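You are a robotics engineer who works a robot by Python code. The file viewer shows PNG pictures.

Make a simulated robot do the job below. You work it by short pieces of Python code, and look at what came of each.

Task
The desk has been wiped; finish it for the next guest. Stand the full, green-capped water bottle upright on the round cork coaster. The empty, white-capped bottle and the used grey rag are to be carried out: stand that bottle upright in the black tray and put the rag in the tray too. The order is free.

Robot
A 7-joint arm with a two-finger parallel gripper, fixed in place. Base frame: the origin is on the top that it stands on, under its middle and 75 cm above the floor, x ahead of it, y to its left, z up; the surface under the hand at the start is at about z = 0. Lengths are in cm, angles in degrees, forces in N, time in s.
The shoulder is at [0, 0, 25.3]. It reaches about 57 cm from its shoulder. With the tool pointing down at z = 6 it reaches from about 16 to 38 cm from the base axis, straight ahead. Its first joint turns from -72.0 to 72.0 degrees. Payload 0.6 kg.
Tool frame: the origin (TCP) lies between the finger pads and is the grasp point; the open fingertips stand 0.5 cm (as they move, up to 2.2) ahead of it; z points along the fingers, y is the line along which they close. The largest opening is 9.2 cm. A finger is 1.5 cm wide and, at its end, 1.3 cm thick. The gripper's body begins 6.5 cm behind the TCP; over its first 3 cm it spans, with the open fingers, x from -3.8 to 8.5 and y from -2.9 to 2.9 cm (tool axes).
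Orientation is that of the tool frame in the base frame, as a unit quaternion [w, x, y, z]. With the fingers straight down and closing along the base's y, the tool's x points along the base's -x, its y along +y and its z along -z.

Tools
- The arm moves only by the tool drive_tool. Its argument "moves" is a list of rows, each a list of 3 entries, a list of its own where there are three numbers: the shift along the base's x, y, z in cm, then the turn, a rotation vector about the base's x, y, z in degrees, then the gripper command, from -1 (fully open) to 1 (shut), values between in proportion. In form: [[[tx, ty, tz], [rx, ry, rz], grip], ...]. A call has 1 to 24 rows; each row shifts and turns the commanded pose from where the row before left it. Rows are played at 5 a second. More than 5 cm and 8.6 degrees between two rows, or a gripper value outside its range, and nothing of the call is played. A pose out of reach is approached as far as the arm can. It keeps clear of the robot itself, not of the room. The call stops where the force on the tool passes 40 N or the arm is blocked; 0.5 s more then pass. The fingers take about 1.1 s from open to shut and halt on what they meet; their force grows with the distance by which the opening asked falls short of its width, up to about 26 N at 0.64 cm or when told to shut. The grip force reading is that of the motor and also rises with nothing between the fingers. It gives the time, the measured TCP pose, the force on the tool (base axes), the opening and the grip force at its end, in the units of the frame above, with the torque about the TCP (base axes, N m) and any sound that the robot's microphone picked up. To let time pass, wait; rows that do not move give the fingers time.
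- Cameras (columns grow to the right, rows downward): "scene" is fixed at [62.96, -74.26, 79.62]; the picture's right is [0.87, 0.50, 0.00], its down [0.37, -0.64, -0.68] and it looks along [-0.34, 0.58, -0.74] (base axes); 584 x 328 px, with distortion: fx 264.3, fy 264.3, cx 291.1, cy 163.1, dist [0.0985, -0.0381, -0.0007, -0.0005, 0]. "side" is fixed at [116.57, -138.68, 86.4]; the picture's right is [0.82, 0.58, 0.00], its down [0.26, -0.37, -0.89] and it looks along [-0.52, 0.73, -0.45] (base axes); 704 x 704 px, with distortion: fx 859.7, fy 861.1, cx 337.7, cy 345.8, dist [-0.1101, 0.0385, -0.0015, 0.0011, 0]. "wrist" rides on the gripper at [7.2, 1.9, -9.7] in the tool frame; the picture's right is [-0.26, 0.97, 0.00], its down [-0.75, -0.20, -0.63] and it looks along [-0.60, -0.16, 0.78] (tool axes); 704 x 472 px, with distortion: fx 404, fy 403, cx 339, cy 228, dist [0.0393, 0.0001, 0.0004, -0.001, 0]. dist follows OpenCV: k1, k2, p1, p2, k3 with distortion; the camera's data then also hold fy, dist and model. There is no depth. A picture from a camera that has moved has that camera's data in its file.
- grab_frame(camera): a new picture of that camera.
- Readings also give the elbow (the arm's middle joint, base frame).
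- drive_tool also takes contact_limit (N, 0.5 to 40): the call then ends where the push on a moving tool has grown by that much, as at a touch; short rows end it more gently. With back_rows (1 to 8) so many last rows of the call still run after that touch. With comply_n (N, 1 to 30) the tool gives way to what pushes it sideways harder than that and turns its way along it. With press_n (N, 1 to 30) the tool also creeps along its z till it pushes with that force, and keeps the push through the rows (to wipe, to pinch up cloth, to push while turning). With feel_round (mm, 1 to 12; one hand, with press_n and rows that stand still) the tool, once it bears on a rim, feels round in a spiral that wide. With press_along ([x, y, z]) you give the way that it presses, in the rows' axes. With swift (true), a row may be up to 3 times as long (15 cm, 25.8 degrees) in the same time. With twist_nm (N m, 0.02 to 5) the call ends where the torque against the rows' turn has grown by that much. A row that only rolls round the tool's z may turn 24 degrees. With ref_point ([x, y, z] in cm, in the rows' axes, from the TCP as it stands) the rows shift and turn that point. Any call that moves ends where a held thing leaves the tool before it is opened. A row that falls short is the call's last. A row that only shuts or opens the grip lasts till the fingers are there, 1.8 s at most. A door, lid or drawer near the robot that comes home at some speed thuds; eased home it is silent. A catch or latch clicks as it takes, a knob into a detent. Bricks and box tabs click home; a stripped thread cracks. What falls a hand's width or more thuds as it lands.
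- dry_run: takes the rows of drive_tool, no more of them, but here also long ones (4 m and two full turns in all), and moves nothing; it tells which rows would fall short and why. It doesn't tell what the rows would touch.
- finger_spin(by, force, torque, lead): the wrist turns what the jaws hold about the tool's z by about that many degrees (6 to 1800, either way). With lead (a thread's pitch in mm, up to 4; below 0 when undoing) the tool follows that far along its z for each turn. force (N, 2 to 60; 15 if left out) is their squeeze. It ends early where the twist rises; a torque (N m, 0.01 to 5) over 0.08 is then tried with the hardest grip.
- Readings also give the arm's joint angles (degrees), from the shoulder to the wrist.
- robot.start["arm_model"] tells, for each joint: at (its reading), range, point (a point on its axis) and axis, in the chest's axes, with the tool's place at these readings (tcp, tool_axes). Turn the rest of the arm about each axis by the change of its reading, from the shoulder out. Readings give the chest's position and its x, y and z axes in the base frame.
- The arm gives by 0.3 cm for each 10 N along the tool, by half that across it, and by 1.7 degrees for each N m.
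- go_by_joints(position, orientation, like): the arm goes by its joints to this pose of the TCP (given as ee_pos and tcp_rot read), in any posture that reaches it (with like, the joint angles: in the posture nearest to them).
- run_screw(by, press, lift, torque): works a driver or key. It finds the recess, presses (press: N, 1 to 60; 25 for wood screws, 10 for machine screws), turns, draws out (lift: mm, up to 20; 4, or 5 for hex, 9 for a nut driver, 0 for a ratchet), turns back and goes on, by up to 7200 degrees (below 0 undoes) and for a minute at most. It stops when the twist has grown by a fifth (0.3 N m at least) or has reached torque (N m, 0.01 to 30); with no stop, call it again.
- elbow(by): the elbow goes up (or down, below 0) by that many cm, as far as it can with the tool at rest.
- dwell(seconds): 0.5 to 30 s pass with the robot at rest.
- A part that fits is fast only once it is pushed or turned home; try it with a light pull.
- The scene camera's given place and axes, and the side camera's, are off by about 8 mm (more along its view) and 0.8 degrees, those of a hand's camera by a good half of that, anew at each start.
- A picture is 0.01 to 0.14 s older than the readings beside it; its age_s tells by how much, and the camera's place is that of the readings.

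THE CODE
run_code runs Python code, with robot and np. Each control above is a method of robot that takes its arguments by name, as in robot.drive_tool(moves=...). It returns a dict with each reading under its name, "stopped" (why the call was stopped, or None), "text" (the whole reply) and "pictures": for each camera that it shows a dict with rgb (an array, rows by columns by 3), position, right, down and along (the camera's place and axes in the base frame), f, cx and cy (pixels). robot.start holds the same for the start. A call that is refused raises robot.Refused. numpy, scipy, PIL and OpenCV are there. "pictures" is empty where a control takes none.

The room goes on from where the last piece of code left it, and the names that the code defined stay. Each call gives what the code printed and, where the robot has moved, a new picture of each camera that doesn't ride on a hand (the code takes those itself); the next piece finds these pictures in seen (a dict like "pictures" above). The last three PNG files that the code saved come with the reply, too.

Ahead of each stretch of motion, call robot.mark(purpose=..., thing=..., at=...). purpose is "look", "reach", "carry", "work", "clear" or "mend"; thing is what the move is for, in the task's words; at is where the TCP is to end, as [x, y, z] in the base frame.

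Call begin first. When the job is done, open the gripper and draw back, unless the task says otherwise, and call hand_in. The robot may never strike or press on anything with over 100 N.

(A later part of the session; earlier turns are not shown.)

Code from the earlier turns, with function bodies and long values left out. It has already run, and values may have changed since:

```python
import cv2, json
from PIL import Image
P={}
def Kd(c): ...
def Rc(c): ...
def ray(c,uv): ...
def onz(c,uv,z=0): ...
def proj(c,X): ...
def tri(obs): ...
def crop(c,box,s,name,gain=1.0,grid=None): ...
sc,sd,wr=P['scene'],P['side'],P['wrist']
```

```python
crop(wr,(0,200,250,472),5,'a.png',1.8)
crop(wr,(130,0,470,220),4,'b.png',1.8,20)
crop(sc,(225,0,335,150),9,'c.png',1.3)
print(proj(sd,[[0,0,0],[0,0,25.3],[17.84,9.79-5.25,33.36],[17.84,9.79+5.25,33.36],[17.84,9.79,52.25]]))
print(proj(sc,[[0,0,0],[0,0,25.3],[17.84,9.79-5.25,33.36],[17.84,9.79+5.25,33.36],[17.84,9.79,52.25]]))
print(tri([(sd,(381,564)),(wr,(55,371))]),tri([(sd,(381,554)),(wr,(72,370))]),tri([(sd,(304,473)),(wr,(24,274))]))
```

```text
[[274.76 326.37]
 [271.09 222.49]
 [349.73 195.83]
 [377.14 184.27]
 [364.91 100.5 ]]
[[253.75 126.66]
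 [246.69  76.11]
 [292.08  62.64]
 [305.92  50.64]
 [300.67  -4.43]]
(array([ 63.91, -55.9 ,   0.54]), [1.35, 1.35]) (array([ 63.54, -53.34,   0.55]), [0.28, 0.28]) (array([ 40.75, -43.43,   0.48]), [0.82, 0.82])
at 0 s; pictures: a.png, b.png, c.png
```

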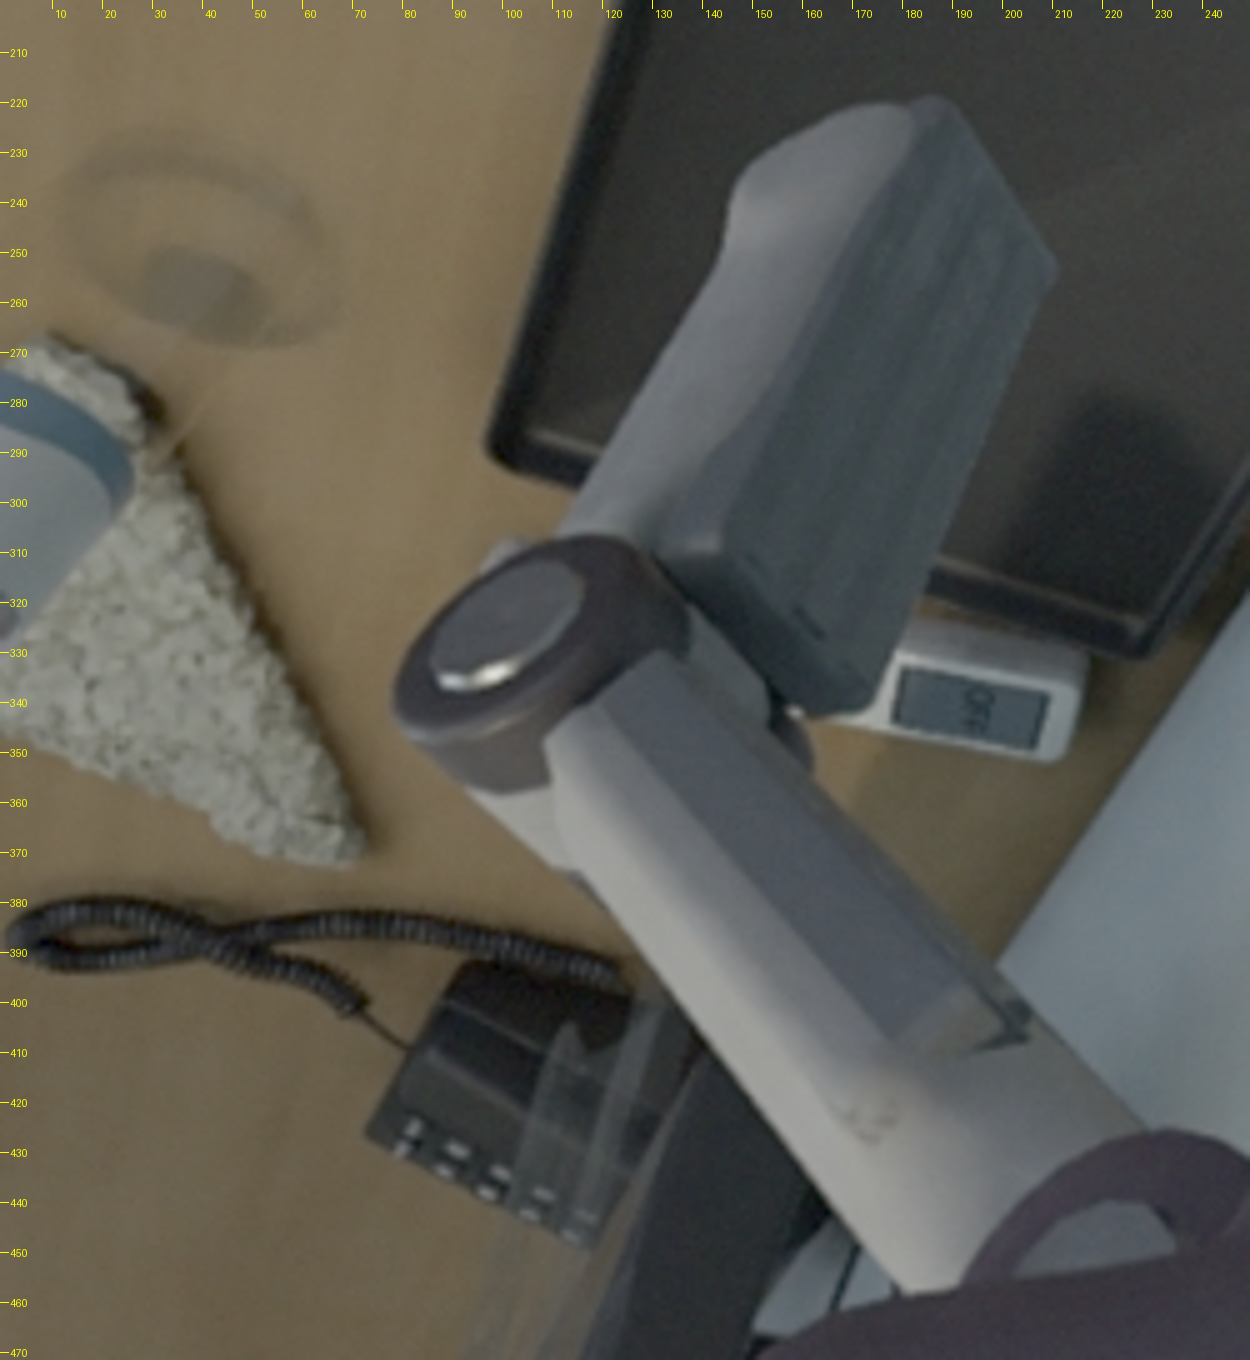

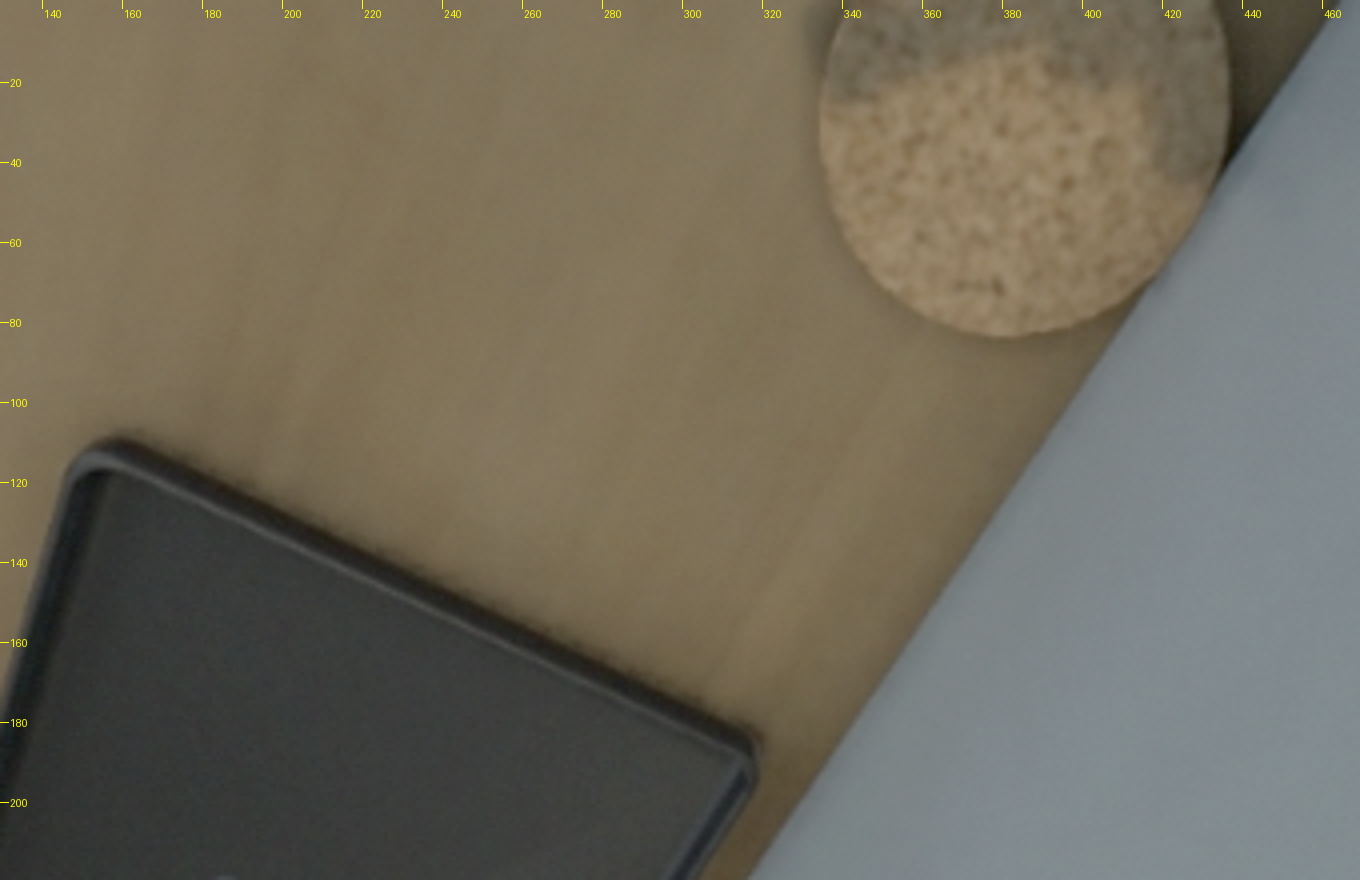

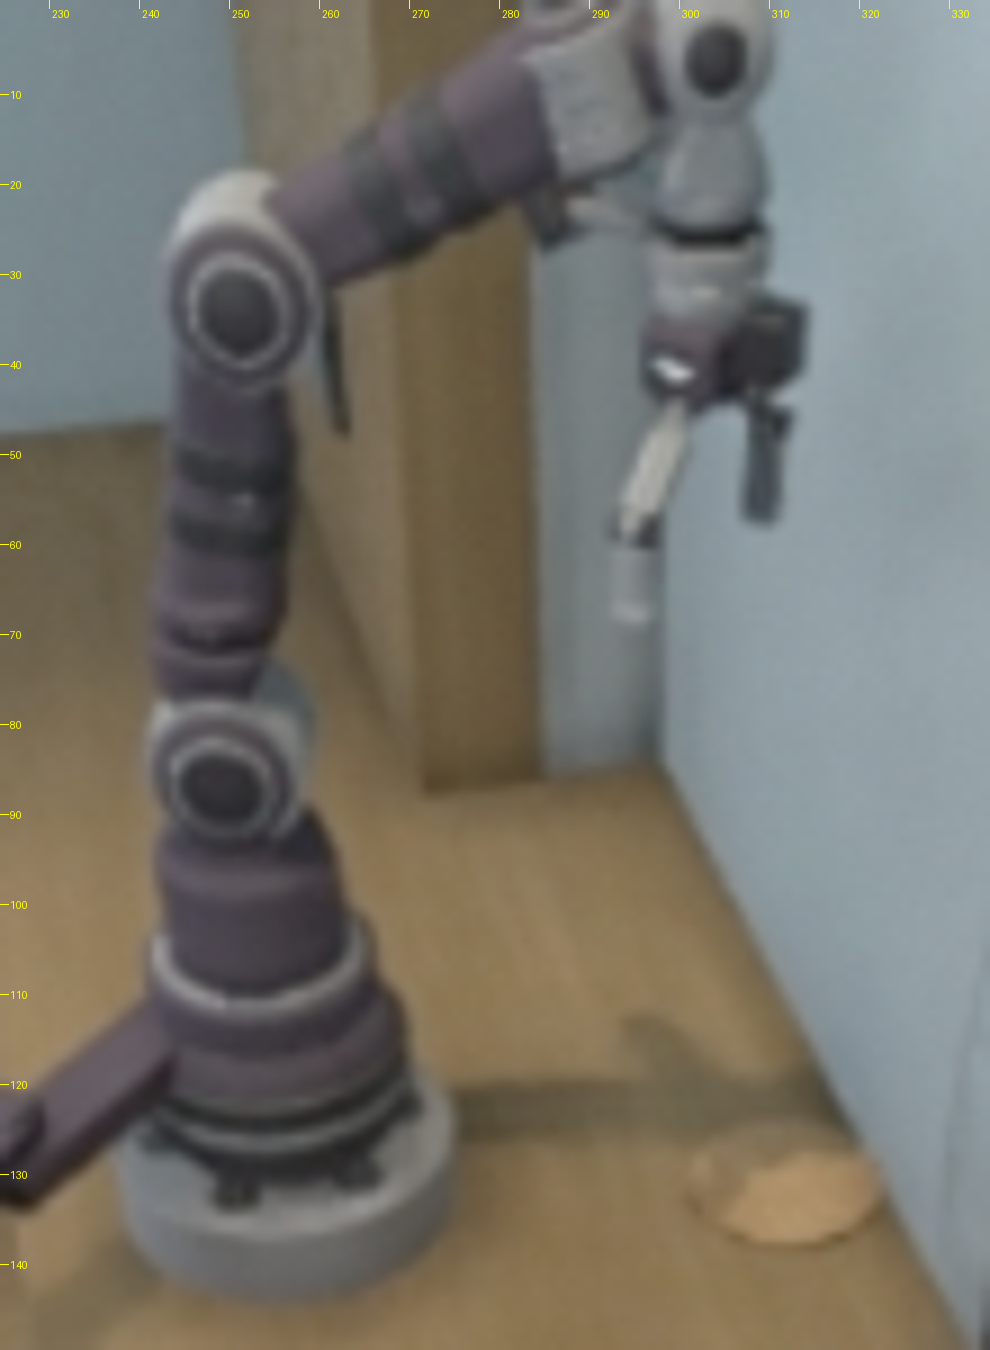

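```python
from scipy.spatial.transform import Rotation as Rot
from scipy.optimize import least_squares
def q2R(q): return Rot.from_quat([q[1],q[2],q[3],q[0]]).as_matrix()
def R2q(R):
    q=Rot.from_matrix(R).as_quat(); return [q[3],q[0],q[1],q[2]]
def adj(c,p):
    # p: shift in camera axes (cm), rotation in camera axes (deg)
    R=Rc(c); U,_,Vt=np.linalg.svd(R); R=U@Vt
    R2=Rot.from_rotvec(np.radians(p[3:6])).as_matrix().T@R
    d=dict(c); d['position']=np.array(c['position'])+R.T@p[:3]; d['right'],d['down'],d['along']=R2
    return d
crop(wr,(470,120,660,290),6,'a.png',1.8)
crop(sd,(330,85,400,205),10,'b.png',1.4)
crop(sd,(380,250,704,704),3,'c.png',2.0,20)
T0=np.array(robot.start['ee_pos']);R0=q2R(robot.start['tcp_rot'])
for y in(-4.6,4.6):
    for x in(.75,-.75): print(x,y,proj(wr,T0+R0@[x,y,.5]))
```

```text
0.75 -4.6 [[193.97 221.54]]
-0.75 -4.6 [[215.2  255.33]]
0.75 4.6 [[492.65 153.46]]
-0.75 4.6 [[494.18 196.42]]
at 0 s; pictures: a.png, b.png, c.png
```

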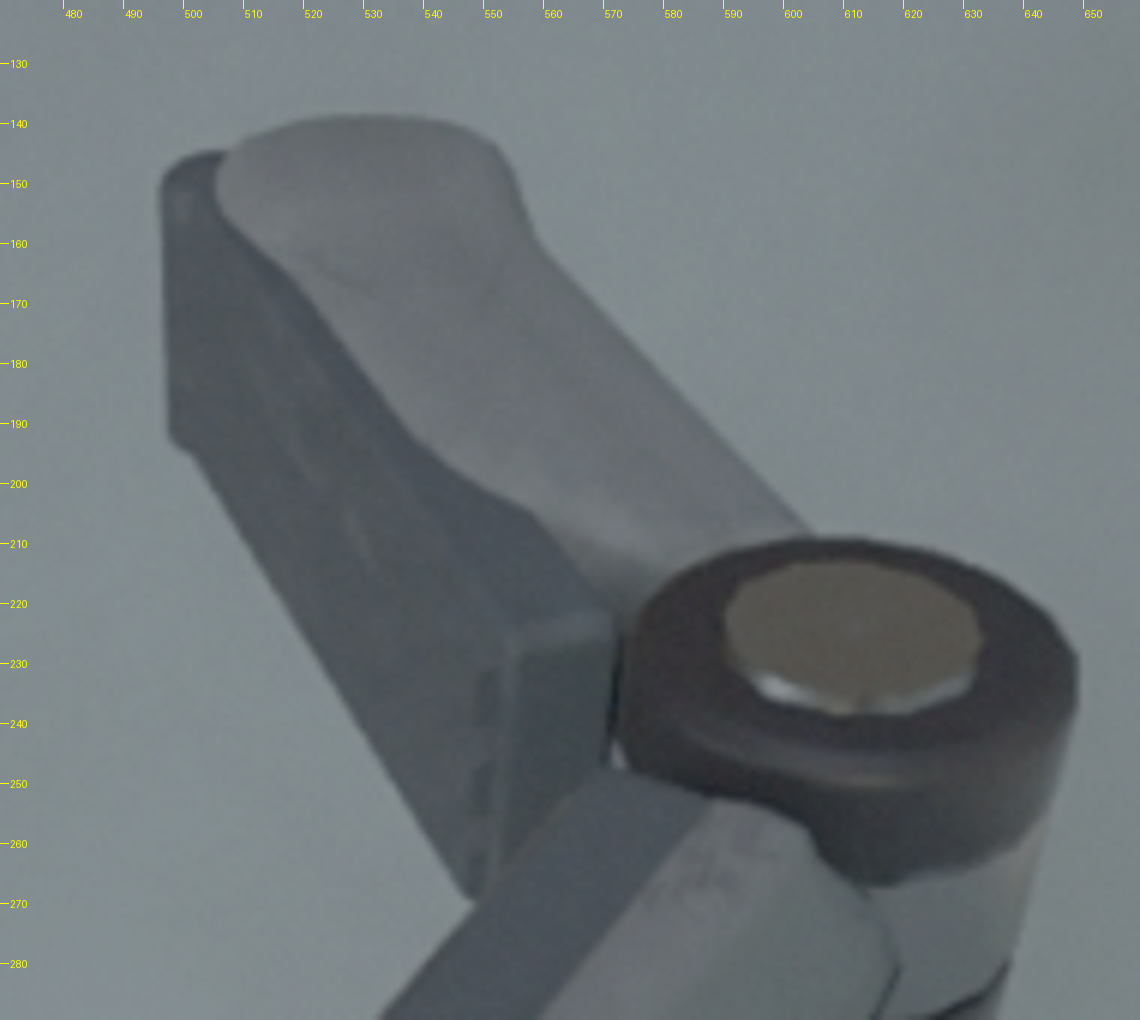

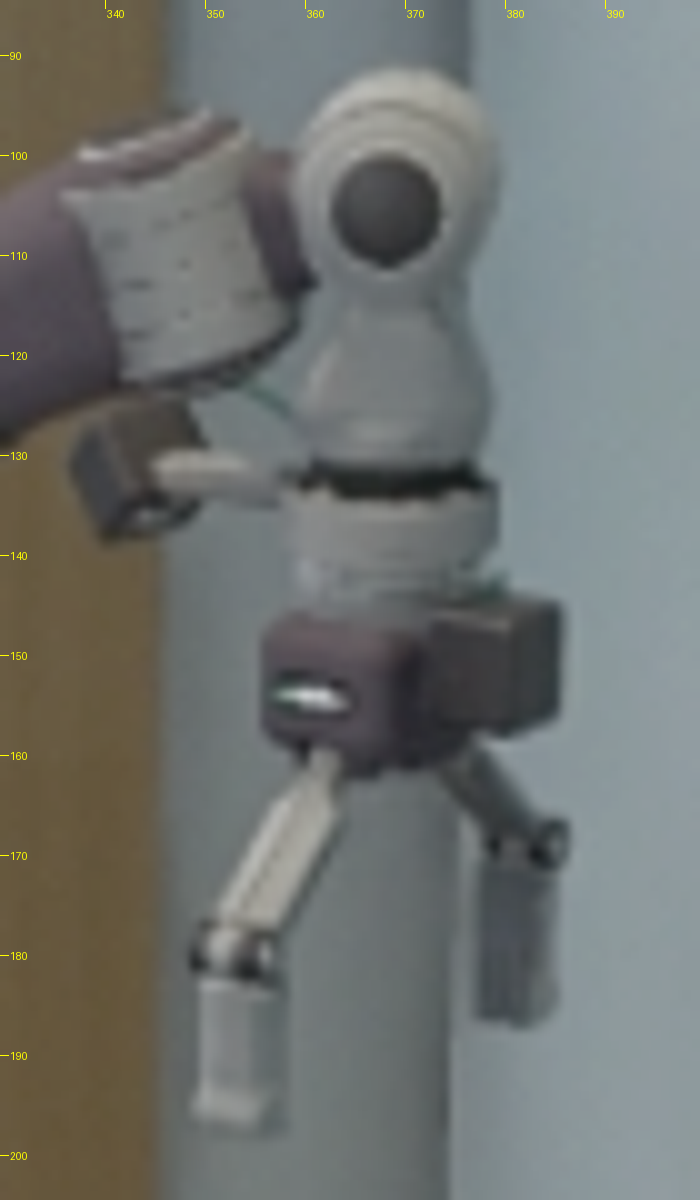

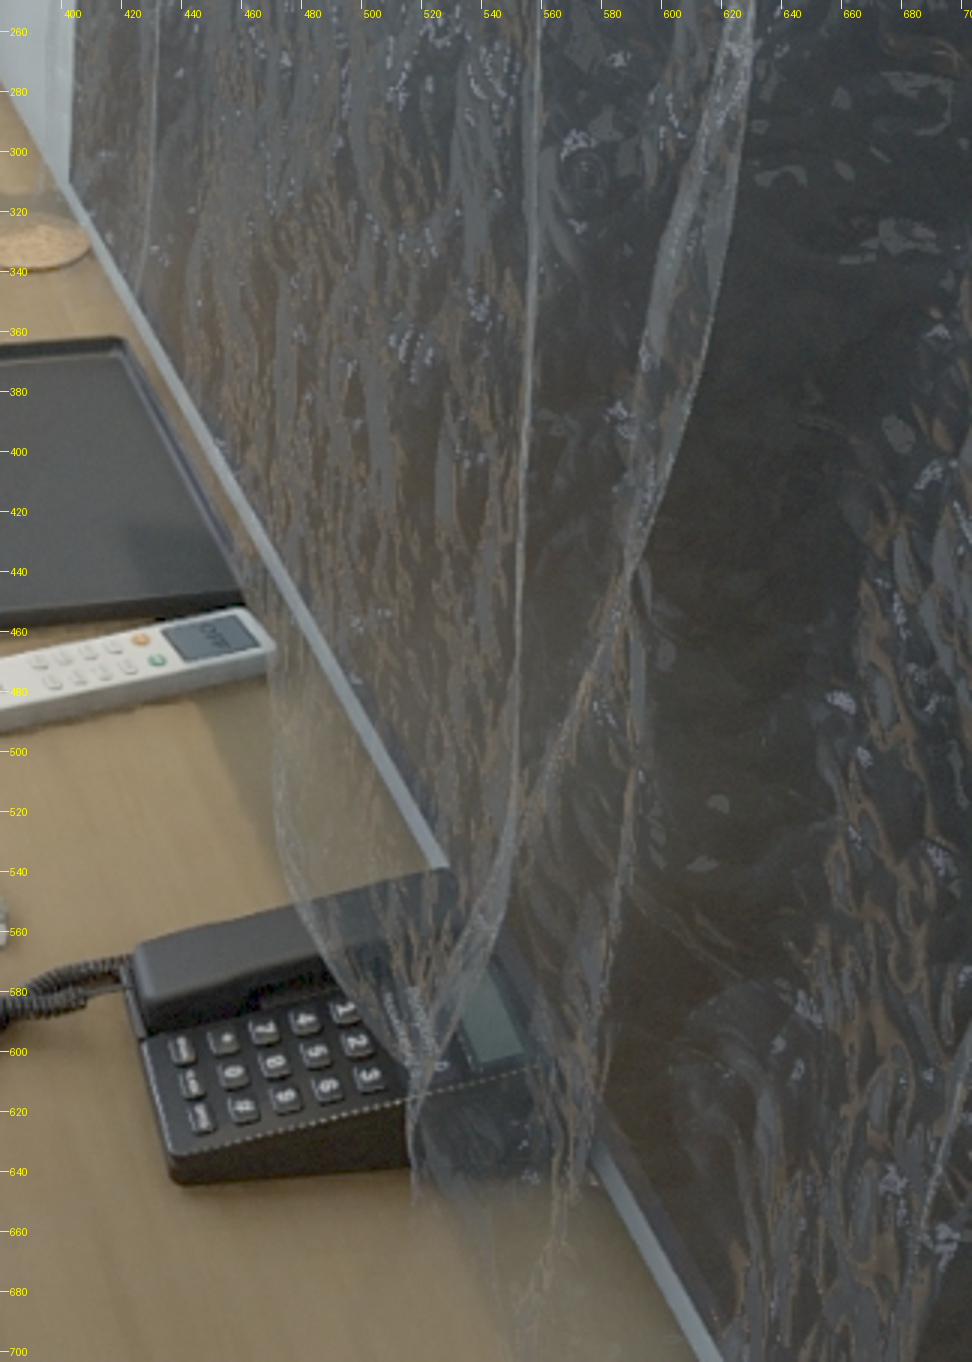

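```python
AM=robot.start['arm_model']; CH=np.array([0,0,25.35])
JP=np.array(AM['point'])+CH; JA=np.array(AM['axis']); JA/=np.linalg.norm(JA,axis=1)[:,None]; Q0=np.array(AM['at'])
views={'sd':(sd,0),'sc':(sc,1),'w0':(wr,2)}
# name: (obs dict, z prior or None, sigma px)
pts={
 'r1':({'sd':(433.7,459.3),'sc':(352.5,235.5),'w0':(180,333)},None),
 'r2':({'sd':(458.5,454.3),'sc':(364.8,230.3),'w0':(209.5,337.5)},None),
 'r3':({'sd':(466,465.3),'sc':(370.5,239.8),'w0':(206.5,349.5)},None),
 'r4':({'sd':(440.5,470),'sc':(357.7,245),'w0':(178,344.5)},None),
 'wc':({'sd':(372.7,263.5),'sc':(298,84)},0),
 'p1':({'sd':(317,267),'sc':(271.5,87.7)},0),
 'p2':({'sd':(345,265.3),'sc':(285,86)},0),
 'gc':({'sd':(246.9,309.6),'sc':(240.4,156.3)},None),
 'wcap':({'sd':(297.7,344.2),'sc':(274.3,190.0)},None),
 'shadow':({'sd':(304,463),'sc':(282,240),'w0':(39.5,257.5)},0),
 't1':({'sd':(326.5,369.5),'sc':(285.7,165),'w0':(151,115)},None),
 't2':({'sd':(419.5,362.5),'sc':(331.7,156.2),'w0':(316.5,188.5)},None),
 't4':({'sd':(352,454.5),'sc':(308,234.3),'w0':(99,290.5)},None),
}
circ={'coaster':dict(x0=[22,13,5.],z=0.45,obs={'w0':[(334.5,30),(340,53),(355,75),(381,83.5),(405,78),(436.5,25),(433,2),(340,2)],'sd':[(366.7,330.3),(388.5,339),(388,320.5),(373,336),(404,336)],'sc':[(301,131.5),(312,137.6),(311,124)]})}
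def BA(verbose=True):
    names=list(pts); cn=list(circ)
    x0=list(np.zeros(18))+[4.,3.5,2.]
    for n in names:
        ob=pts[n][0]
        x0+=list(tri([(views[k][0],uv) for k,uv in ob.items()])[0])
    for n in cn: x0+=circ[n]['x0']
    def f(x,out=False):
        C={k:adj(c,x[6*i:6*i+6]) for k,(c,i) in views.items()}
        r=[]
        for i,s in enumerate([1,1,.55]): r+=list(x[6*i:6*i+6]/(s*np.array([.5,.5,.9,.55,.55,.55])))
        rep={}
        def add(n,k,X,uv,s=0.8):
            e=proj(C[k],X)[0]-uv; r.extend(e/s); rep[n+':'+k]=e
        for j,(ji,a,b) in enumerate([(1,(272,229),(248.6,87)),(3,(283.8,142.3),(250.8,34.3)),(5,(368,105.4),(304,6.3))]):
            X=JP[ji]-JA[ji]*x[18+j]
            add('j%d'%ji,'sd',X,a,1.); add('j%d'%ji,'sc',X,b,.8)
        add('f1','sd',T0+R0@[0,-5.25,.5],(353.5,196.3));add('f2','sd',T0+R0@[0,5.25,.5],(381,185.8))
        add('f1','sc',T0+R0@[0,-5.25,.5],(295,67.8));add('f2','sc',T0+R0@[0,5.25,.5],(309,56.8))
        for (xx,yy),uv in {(.75,-4.6):(188.5,217.5),(-.75,-4.6):(212,253),(.75,4.6):(495.5,147),(-.75,4.6):(497.5,193)}.items():
            add('pad%s%s'%(xx,yy),'w0',T0+R0@[xx,yy,.5],uv,2.)
        o=21; res={}
        for n in names:
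            X=x[o:o+3];o+=3;res[n]=X
            for k,uv in pts[n][0].items(): add(n,k,X,uv)
            if pts[n][1] is not None: r.append((X[2]-pts[n][1])/.1)
        for n in cn:
            X=x[o:o+3];o+=3;res[n]=X
            for k,L in circ[n]['obs'].items():
                for uv in L:
                    p=onz(C[k],uv,circ[n]['z']); r.append((np.linalg.norm(p[:2]-X[:2])-X[2])/(.12 if k[0]=='w' else .35))
        if out: return C,res,rep
        return np.array(r)
    s=least_squares(f,x0,loss='soft_l1',f_scale=2)
    C,res,rep=f(s.x,True)
    if verbose:
        print(s.x[:18].reshape(3,6),s.x[18:21],s.cost)
        for n,v in res.items(): print(n,v)
        print({k:v for k,v in rep.items() if np.abs(v).max()>1.2})
    return s.x[:18].reshape(3,6),C,res
CAL,C,res=BA()
S=C['sd']
for n,uv in dict(a=(285,474),b=(304,473),c=(381,554),d=(381,565),e=(252,548),f=(273,536)).items():
    p=onz(S,uv,.6);print('rag',n,p,np.hypot(*p[:2]))
print('wall',[onz(S,uv,0) for uv in [(374,265),(403,318),(525,538),(612,700)]],[onz(C['w0'],uv,0) for uv in [(464,0),(350,173),(200,390)]])
print('edge side',[onz(S,uv,0) for uv in [(208,209),(226,400),(254,700)]])
print('bases',onz(S,(251.5,410)),onz(C['sc'],(248.3,198.5)))
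```

```text
[[-0.09 -0.02 -0.01  0.08 -0.22 -0.18]
 [ 0.08 -0.18  0.44  1.11 -0.71 -0.11]
 [ 0.05  0.06  0.32 -0.23 -0.07  0.09]] [3.71 3.37 3.31] 12.967477663348127
r1 [ 57.79 -28.31   1.85]
r2 [ 60.47 -24.37   1.71]
r3 [ 63.21 -26.45   1.7 ]
r4 [ 60.41 -30.28   1.8 ]
wc [-4.68 46.74  0.  ]
p1 [-15.59  35.74   0.  ]
p2 [-10.07  41.17   0.  ]
gc [ 19.4  -31.96  21.45]
wcap [ 35.7 -37.7  21.5]
shadow [ 38.56 -40.24   0.  ]
t1 [ 23.03 -12.49   1.62]
t2 [36.85  1.73  1.34]
t4 [ 45.39 -34.9    1.57]
coaster [21.77 13.35  4.95]
{'pad-0.754.6:w0': array([-0.21, -1.24])}
rag a [ 38.49 -45.44   0.6 ] 59.554475449829816
rag b [ 40.95 -43.29   0.6 ] 59.592791842388586
rag c [ 63.2  -53.19   0.6 ] 82.60111224342066
rag d [ 64.55 -55.25   0.6 ] 84.97079158174496
rag e [ 46.57 -63.53   0.6 ] 78.76707177729187
rag f [ 47.34 -59.44   0.6 ] 75.98965094380843
wall [array([-3.84, 46.09,  0.  ]), array([20.78, 21.42,  0.  ]), array([ 79.12, -36.49,   0.  ]), array([101.71, -59.29,   0.  ])] [array([21.21, 21.  ,  0.  ]), array([36.51,  6.07,  0.  ]), array([ 77.52, -35.44,   0.  ])]
edge side [array([-75.67,  56.16,   0.  ]), array([ 12.63, -32.  ,   0.  ]), array([ 65.18, -84.98,   0.  ])]
bases [ 19.26 -31.93   0.  ] [ 19.39 -32.47   0.  ]
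at 0 s; pictures: none, as the robot has not moved
```

```python
from scipy.interpolate import CubicSpline, PchipInterpolator
def ori(yaw,pitch):
    a,p=np.radians([yaw,pitch]); z=np.array([np.cos(p)*np.cos(a),np.cos(p)*np.sin(a),-np.sin(p)]); y=np.array([-np.sin(a),np.cos(a),0])
    return np.column_stack([np.cross(y,z),y,z])
def sm2xy(s,m,z=0): return np.array([(s+m)/2**.5,(m-s)/2**.5,z])
def xy2sm(p): p=np.array(p); return np.array([(p[0]-p[1])/2**.5,(p[0]+p[1])/2**.5,p[2] if len(p)>2 else 0])
def pol(r,az,z): return np.array([r*np.cos(np.radians(az)),r*np.sin(np.radians(az)),z])
def gw(w): return float(np.clip(1-2*w/9.2,-1,1))
cmd=dict(p=T0.copy(),R=R0.copy(),yp=np.array([0.,90.]),g=-1.)
def row(p0,Ra,p1,Rb,g): return [list(map(float,p1-p0)),list(map(float,np.degrees(Rot.from_matrix(Rb@Ra.T).as_rotvec()))),float(g)]
def dry(poses):
    p,R=cmd['p'],cmd['R'];rows=[]
    for P_,y,pt in poses:
        rows.append(row(p,R,np.array(P_,float),ori(y,pt),-1));p,R=np.array(P_,float),ori(y,pt)
    return robot.dry_run(moves=rows)['text']
print('rag tip:',dry([(pol(40,-48,25),-48,45),(pol(58,-48,1.6),-48,24)]))
print('green:',dry([(pol(35,-58.8,28),-58.8,68),(pol(37.4,-58.8,21),-58.8,68),(pol(37.4,-58.8,25),-58.8,68),(pol(27,-15,25),-15,68),(pol(25.5,31.5,25),38,68),(pol(25.5,31.5,21),38,68)]))
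for a in (30,35,38,41):
    print('white',a,dry([(pol(40,-46.6,28),-46.6,a),(pol(51.9,-46.6,20.7),-46.6,a)]))
for r in (54,55,55.5,56):
    print('out',r,dry([(pol(45,-47,25),-47,30),(pol(r,-47,19.5),-47,0)]))
```

```text
rag tip: would fall short: row 2 (row 2: the arm is stretched; short by 7.6 cm and 6.0 degrees; no clear posture reaches the last pose from here)
green: every row is in reach
white 30 every row is in reach
white 35 every row is in reach
white 38 every row is in reach
white 41 would fall short: row 2 (row 2: the arm is stretched; short by 0.7 cm and 0.0 degrees; no clear posture reaches the last pose from here; it does with the tool turned by [-11.0, -10.0, 0.0] degrees about the base axes)
out 54 every row is in reach
out 55 every row is in reach
out 55.5 every row is in reach
out 56 every row is in reach
at 0 s; pictures: scene, side
```

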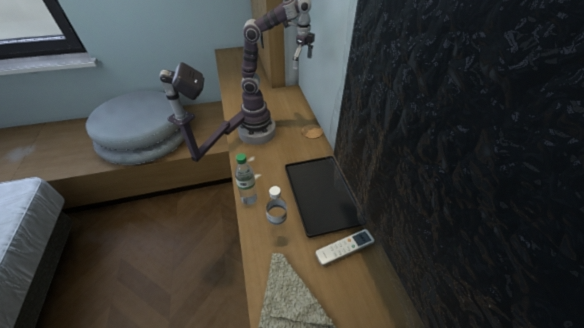

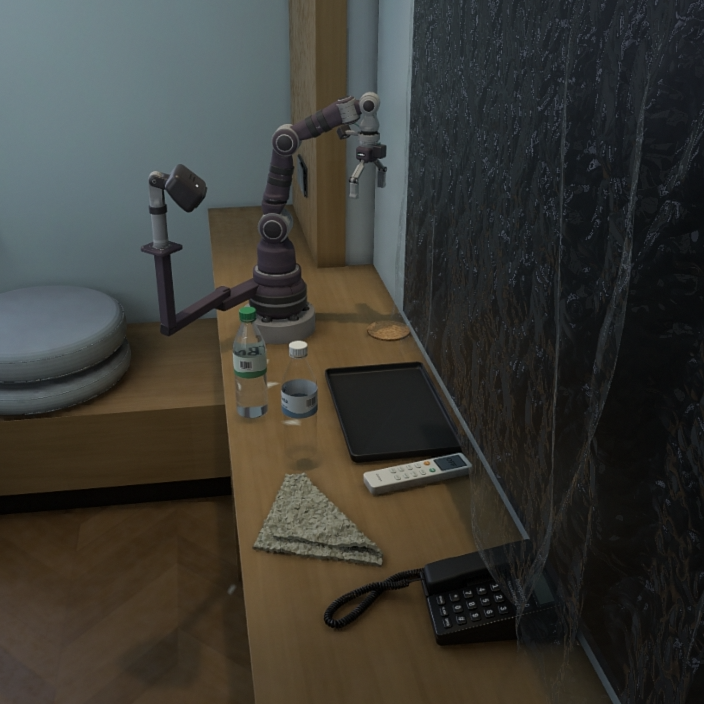

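```python
def plan(wps,n=None,vmax=3.6,wmax=7.0,ease=True):
    """wps: list of (pos,yaw,pitch,grip). smooth path from the commanded pose"""
    A=np.array([list(cmd['p'])+list(cmd['yp'])+[cmd['g']]]+[list(w[0])+[w[1],w[2],w[3]] for w in wps],float)
    def cost(a,b):
        ang=np.degrees(Rot.from_matrix(ori(*b[3:5])@ori(*a[3:5]).T).magnitude())
        return max(np.linalg.norm(b[:3]-a[:3])/vmax,ang/wmax,1e-4)
    u=np.r_[0,np.cumsum([max(cost(A[i],A[i+1]),.2) for i in range(len(A)-1)])]
    sp=PchipInterpolator(u,A)
    uu=np.linspace(0,u[-1],300);D=sp(uu)
    L=np.r_[0,np.cumsum([cost(D[i],D[i+1]) for i in range(299)])]
    if n is None: n=int(min(24,max(3,np.ceil(L[-1]*1.25+1))))
    t=(np.arange(n)+.5)/n
    v=np.minimum(1,np.minimum(t,1-t)/.2) if ease else np.ones(n)
    f=np.cumsum(v)/v.sum()
    return sp(np.interp(f*L[-1],L,uu))
def rows_of(X):
    p,R=cmd['p'],cmd['R'];rows=[]
    for x in X:
        Rn=ori(x[3],x[4]);rows.append(row(p,R,x[:3],Rn,np.clip(x[5],-1,1)));p,R=x[:3],Rn
    return rows
def yp_of(R):
    z=R[:,2];y=R[:,1]
    yaw=np.degrees(np.arctan2(-y[0],y[1])); h=z[0]*np.cos(np.radians(yaw))+z[1]*np.sin(np.radians(yaw))
    return np.array([yaw,np.degrees(np.arctan2(-z[2],h))])
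def play(X,check=True,**kw):
    global last
    rows=rows_of(X)
    if check:
        t=robot.dry_run(moves=rows)['text']
        if 'every row' not in t: raise RuntimeError(t)
    r=robot.drive_tool(moves=rows,**kw); last=r
    x=X[-1]
    if r['stopped']:
        R=q2R(r['tcp_rot']);cmd.update(p=np.array(r['ee_pos']),R=R,yp=yp_of(R),g=float(x[5]))
    else: cmd.update(p=x[:3].copy(),R=ori(x[3],x[4]),yp=x[3:5].copy(),g=float(x[5]))
    print(' | '.join(l for l in r['text'].split('\n') if not l.startswith('chest')))
    print('  stopped:',r['stopped'],' err',np.array(r['ee_pos'])-x[:3],' yaw/pitch',yp_of(q2R(r['tcp_rot'])))
    return r
def go(wps,n=None,vmax=3.6,wmax=7.0,ease=True,**kw): return play(plan(wps,n,vmax,wmax,ease),**kw)
def grip(g,n=1):
    return play(np.array([list(cmd['p'])+list(cmd['yp'])+[g]]*n),check=False)
def cam(name):
    c=robot.grab_frame(camera=name)['pictures'][name]
    d=adj(c,CAL[{'side':0,'scene':1,'wrist':2}[name]]); d['raw']=c; return d
def ring(c,r,z,n=48):
    a=np.linspace(0,2*np.pi,n); return np.c_[c[0]+r*np.cos(a),c[1]+r*np.sin(a),np.full(n,z)]
def show(c,name,curves=(),box=None,s=2,gain=1.5,grid=20):
    from PIL import ImageDraw
    h,w=c['rgb'].shape[:2]; box=box or (0,0,w,h)
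    im=crop(c,box,s,name,gain,grid); d=ImageDraw.Draw(im)
    for cu in curves:
        uv=(proj(c,cu)-box[:2]+.5)*s
        for p in uv: d.ellipse([p[0]-1,p[1]-1,p[0]+1,p[1]+1],fill='red')
    im.save(name)
print('head',tri([(C['sd'],(185,187)),(C['sc'],(188,80))]))
G=np.array([19.4,-32.0,21.0]); yG=-58.8; pG=68
pre=G-ori(yG,pG)[:,2]*7
robot.mark(purpose='reach',thing='full, green-capped water bottle',at=list(map(float,G)))
go([(pol(27,-15,32),-28,79,-.8),(pre,yG,pG,gw(7))])
w1=cam('wrist');s1=cam('side');c1=cam('scene');st1=last
show(w1,'a.png',[ring(G,1.55,21.45),ring(G,1.55,19.8),ring(G,3.15,10),ring(G,3.15,0),ring([35.7,-37.7],1.55,21.5),ring([35.7,-37.7],3.15,14.2)])
```

```text
head (array([  3.58, -29.95,  41.42]), [0.07, 0.07])
t: 4.0 | ee_pos: [18.03, -29.8, 27.47] | tcp_rot: [0.165, 0.479, 0.857, -0.091] | wrist_force: [-0.1, 0.2, 0.2] | moment: [0.01, 0.0, -0.01] | gripper_width: 7.05 | grip_force: 0.2 | joint angles: [56.6, 21.4, -5.4, 68.3, -8.4, 68.3, 5.6] | elbow: [4.69, -7.97, 41.92] | joints allow a turn about the tool's z of: [240.0, -240.0]
  stopped: None  err [-0.01 -0.04 -0.02]  yaw/pitch [-58.38  68.27]
at 4 s; pictures: scene, side, a.png
```

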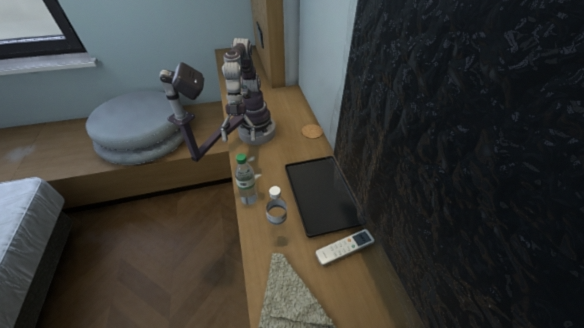

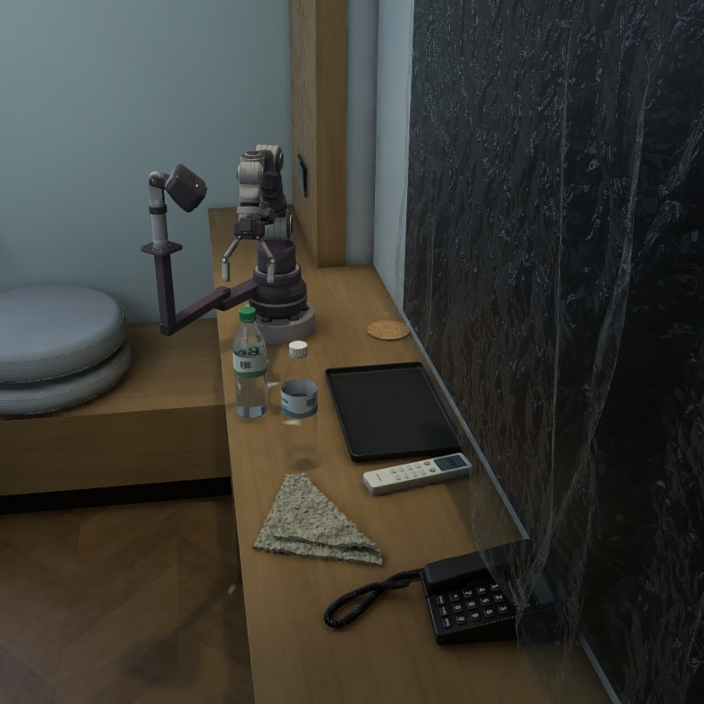

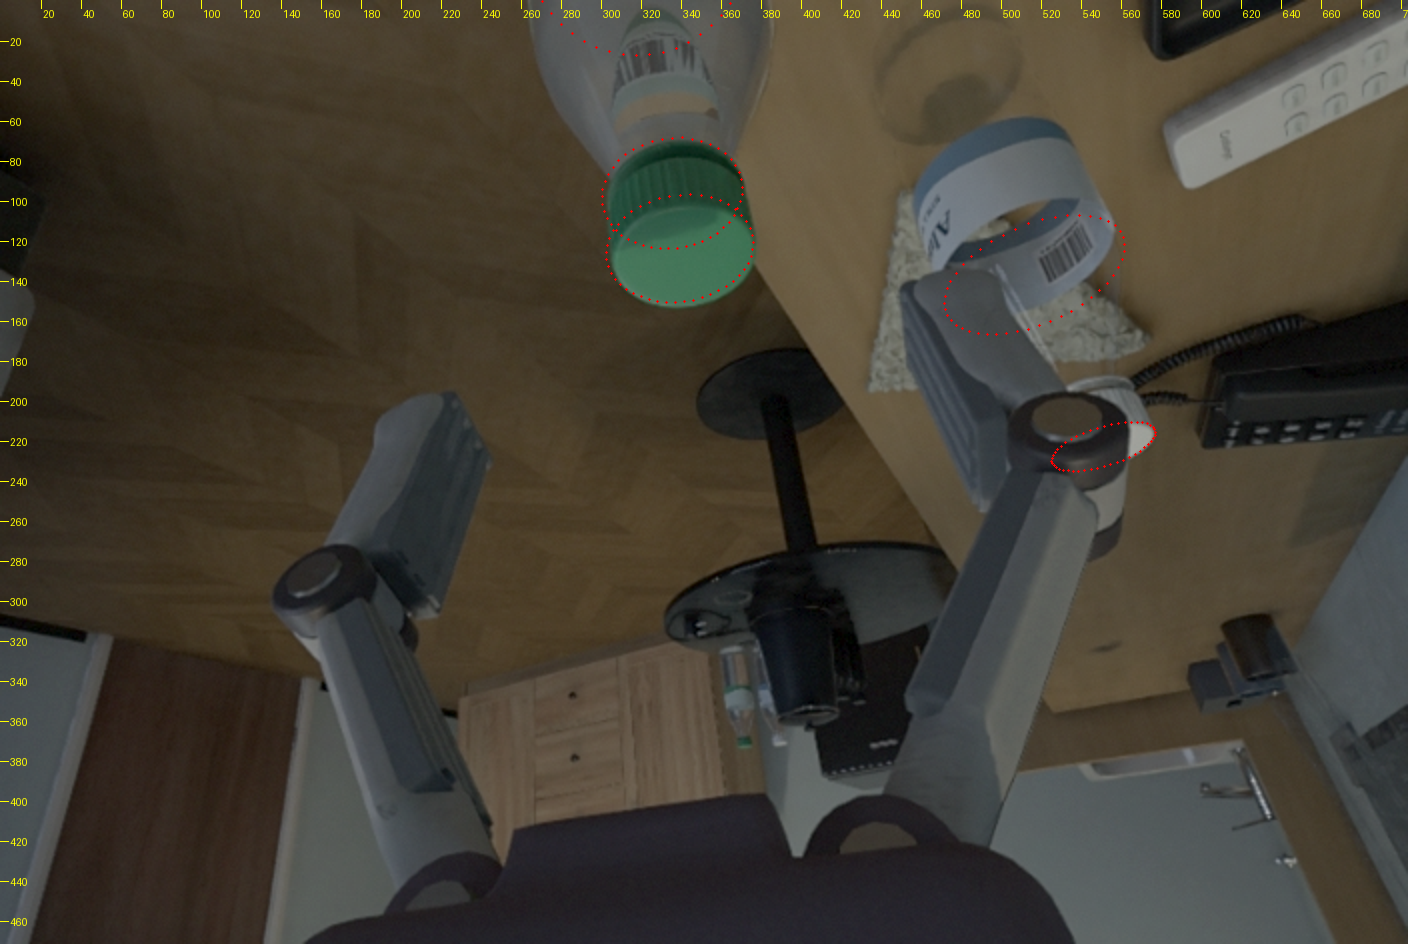

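```python
views['w1']=(w1['raw'],2)
pts['gc'][0]['w1']=(340,127.7)
pts['shadow'][0]['w1']=(477,48)
CAL,C,res=BA()
g=res['gc']
show(C['w1'],'a.png',[ring(g,1.5,g[2]),ring(g,1.5,g[2]-1.55),ring(g,3.1,14),ring(g,2.1,17.3),ring(g,1.55,18.5)],box=(250,0,420,170),s=6,gain=1.8,grid=10)
show(C['sd'],'b.png',[ring(g,1.5,g[2]),ring(g,1.5,g[2]-1.55),ring(g,3.1,13),ring(g,2.1,17.3),ring(g,1.55,18.5),ring(g,3.1,0),ring(res['wcap'],3.1,0),ring(res['wcap'],3.1,13)],box=(220,295,340,480),s=7,gain=1.3,grid=10)
show(s1,'c.png',[ring(res['coaster'],4.95,.45)],box=(355,305,425,350),s=12,grid=10)
```

```text
[[-0.13 -0.17  0.24  0.05 -0.19 -0.23]
 [ 0.03 -0.28  0.68  1.12 -0.67 -0.16]
 [ 0.02  0.05  0.34 -0.26  0.09  0.29]] [3.63 3.38 3.38] 14.81737794074413
r1 [ 57.7  -28.13   1.85]
r2 [ 60.38 -24.2    1.73]
r3 [ 63.12 -26.28   1.72]
r4 [ 60.31 -30.1    1.8 ]
wc [-4.68 46.82  0.  ]
p1 [-15.55  35.8    0.  ]
p2 [-10.05  41.24   0.  ]
gc [ 19.44 -31.99  21.56]
wcap [ 35.64 -37.56  21.5 ]
shadow [ 38.44 -39.89  -0.04]
t1 [ 23.03 -12.32   1.62]
t2 [36.85  1.84  1.39]
t4 [ 45.31 -34.68   1.54]
coaster [21.82 13.48  4.96]
{'pad0.75-4.6:w0': array([0.19, 1.26]), 'pad-0.754.6:w0': array([-0.18, -1.73]), 't4:sd': array([1.22, 0.04])}
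at 4 s; pictures: a.png, b.png, c.png
```

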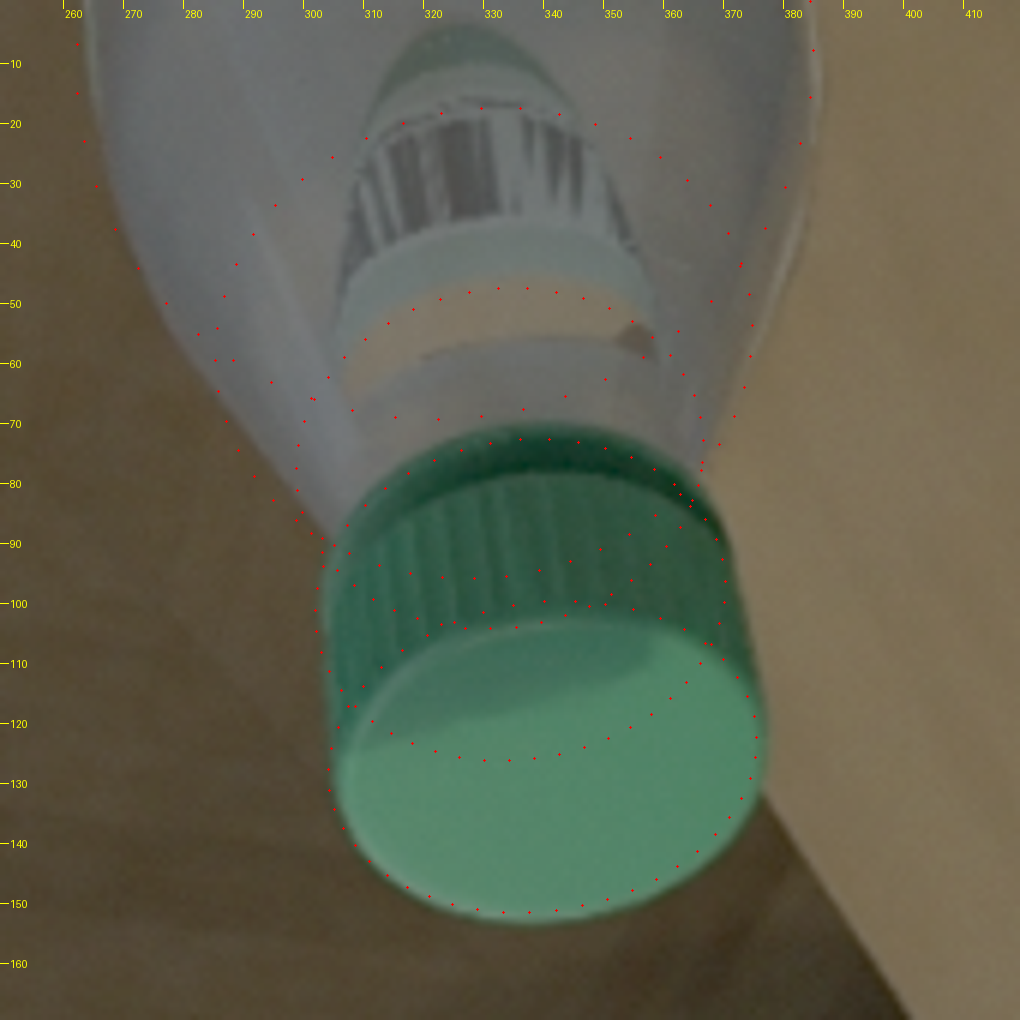

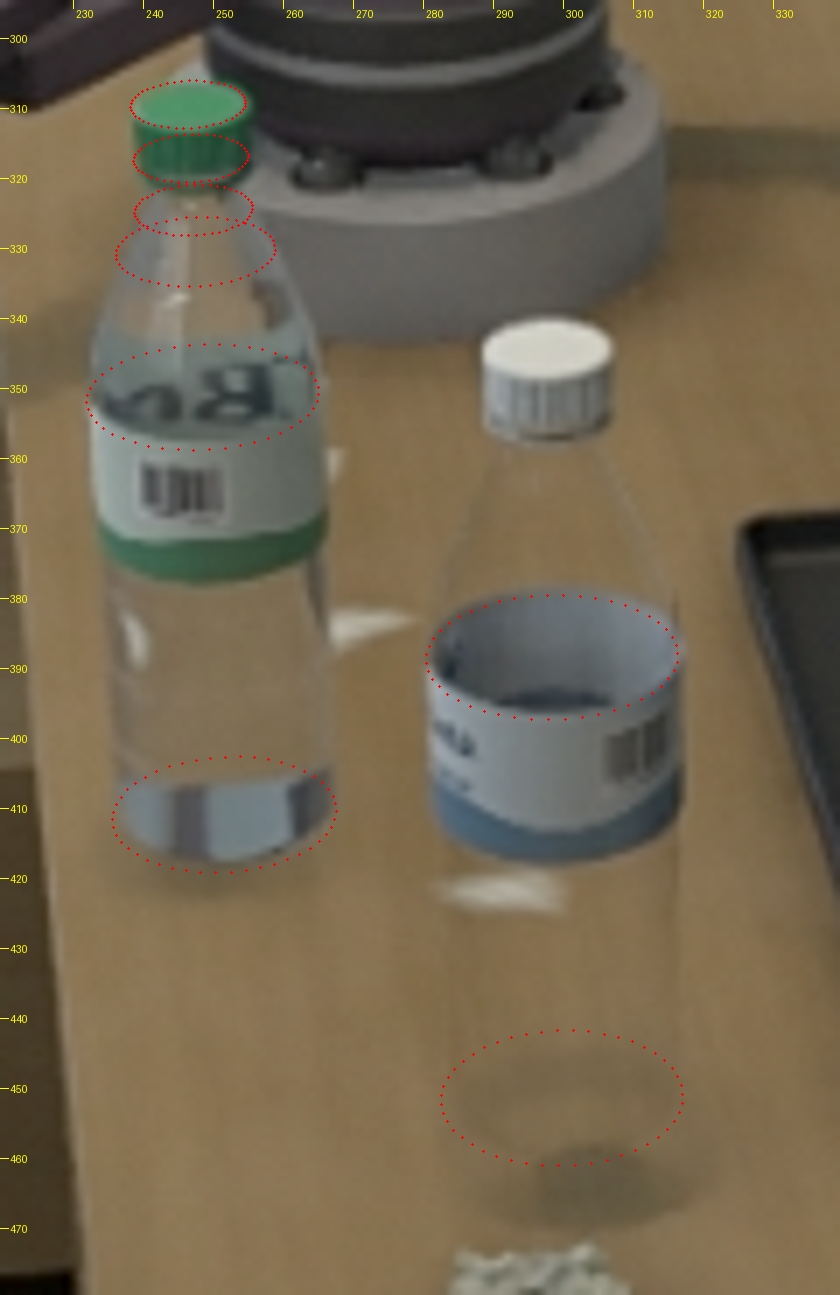

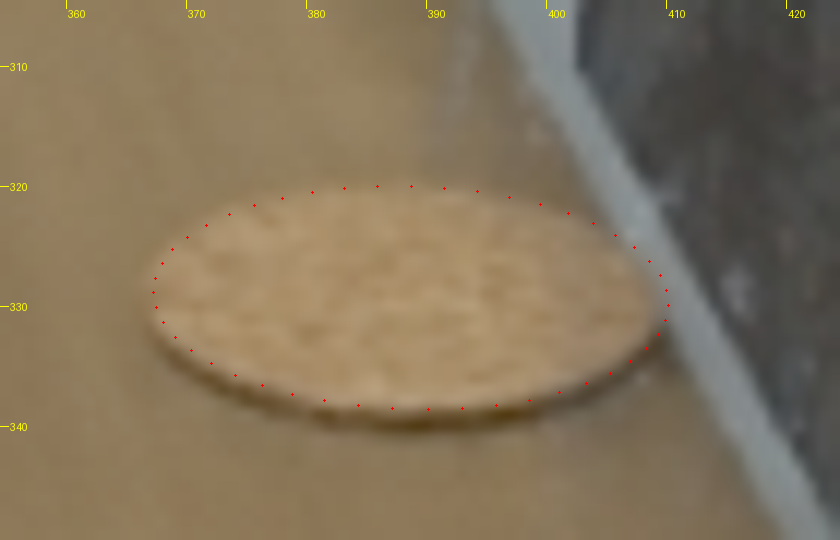

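```python
G=np.array([19.45,-32.0,20.7])-ori(yG,pG)[:,2]*0.4
robot.mark(purpose='reach',thing='full, green-capped water bottle',at=list(map(float,G)))
go([(G,yG,pG,gw(5.5))],n=6)
grip(1.0)
w2=cam('wrist');s2=cam('side')
show(w2,'a.png',[ring(g,1.5,g[2]),ring(g,1.5,g[2]-1.65)])
show(s2,'b.png',box=(205,230,335,430),s=6,grid=10)
```

```text
t: 5.7 | ee_pos: [19.49, -31.96, 20.91] | tcp_rot: [0.165, 0.479, 0.857, -0.091] | wrist_force: [0.1, -0.4, -0.2] | moment: [-0.04, -0.02, -0.01] | gripper_width: 5.56 | grip_force: 0.1 | joint angles: [55.3, 30.6, -6.8, 73.7, -7.2, 53.8, 4.6] | elbow: [6.44, -9.72, 40.83] | joints allow a turn about the tool's z of: [190.0, -230.0]
  stopped: None  err [ 0.12 -0.09 -0.16]  yaw/pitch [-58.38  68.27]
t: 6.7 | ee_pos: [19.48, -31.97, 20.9] | tcp_rot: [0.165, 0.479, 0.857, -0.092] | wrist_force: [-0.4, -0.3, 0.3] | mean force: [-0.38, 0.06, 0.09] | moment: [-0.03, 0.01, -0.04] | gripper_width: 2.96 | grip_force: 25.9 | joint angles: [55.3, 30.6, -6.8, 73.8, -7.2, 53.7, 4.6] | elbow: [6.44, -9.72, 40.83] | joints allow a turn about the tool's z of: [190.0, -230.0]
  stopped: None  err [ 0.11 -0.1  -0.17]  yaw/pitch [-58.4   68.22]
at 7 s; pictures: scene, side, a.png, b.png
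```

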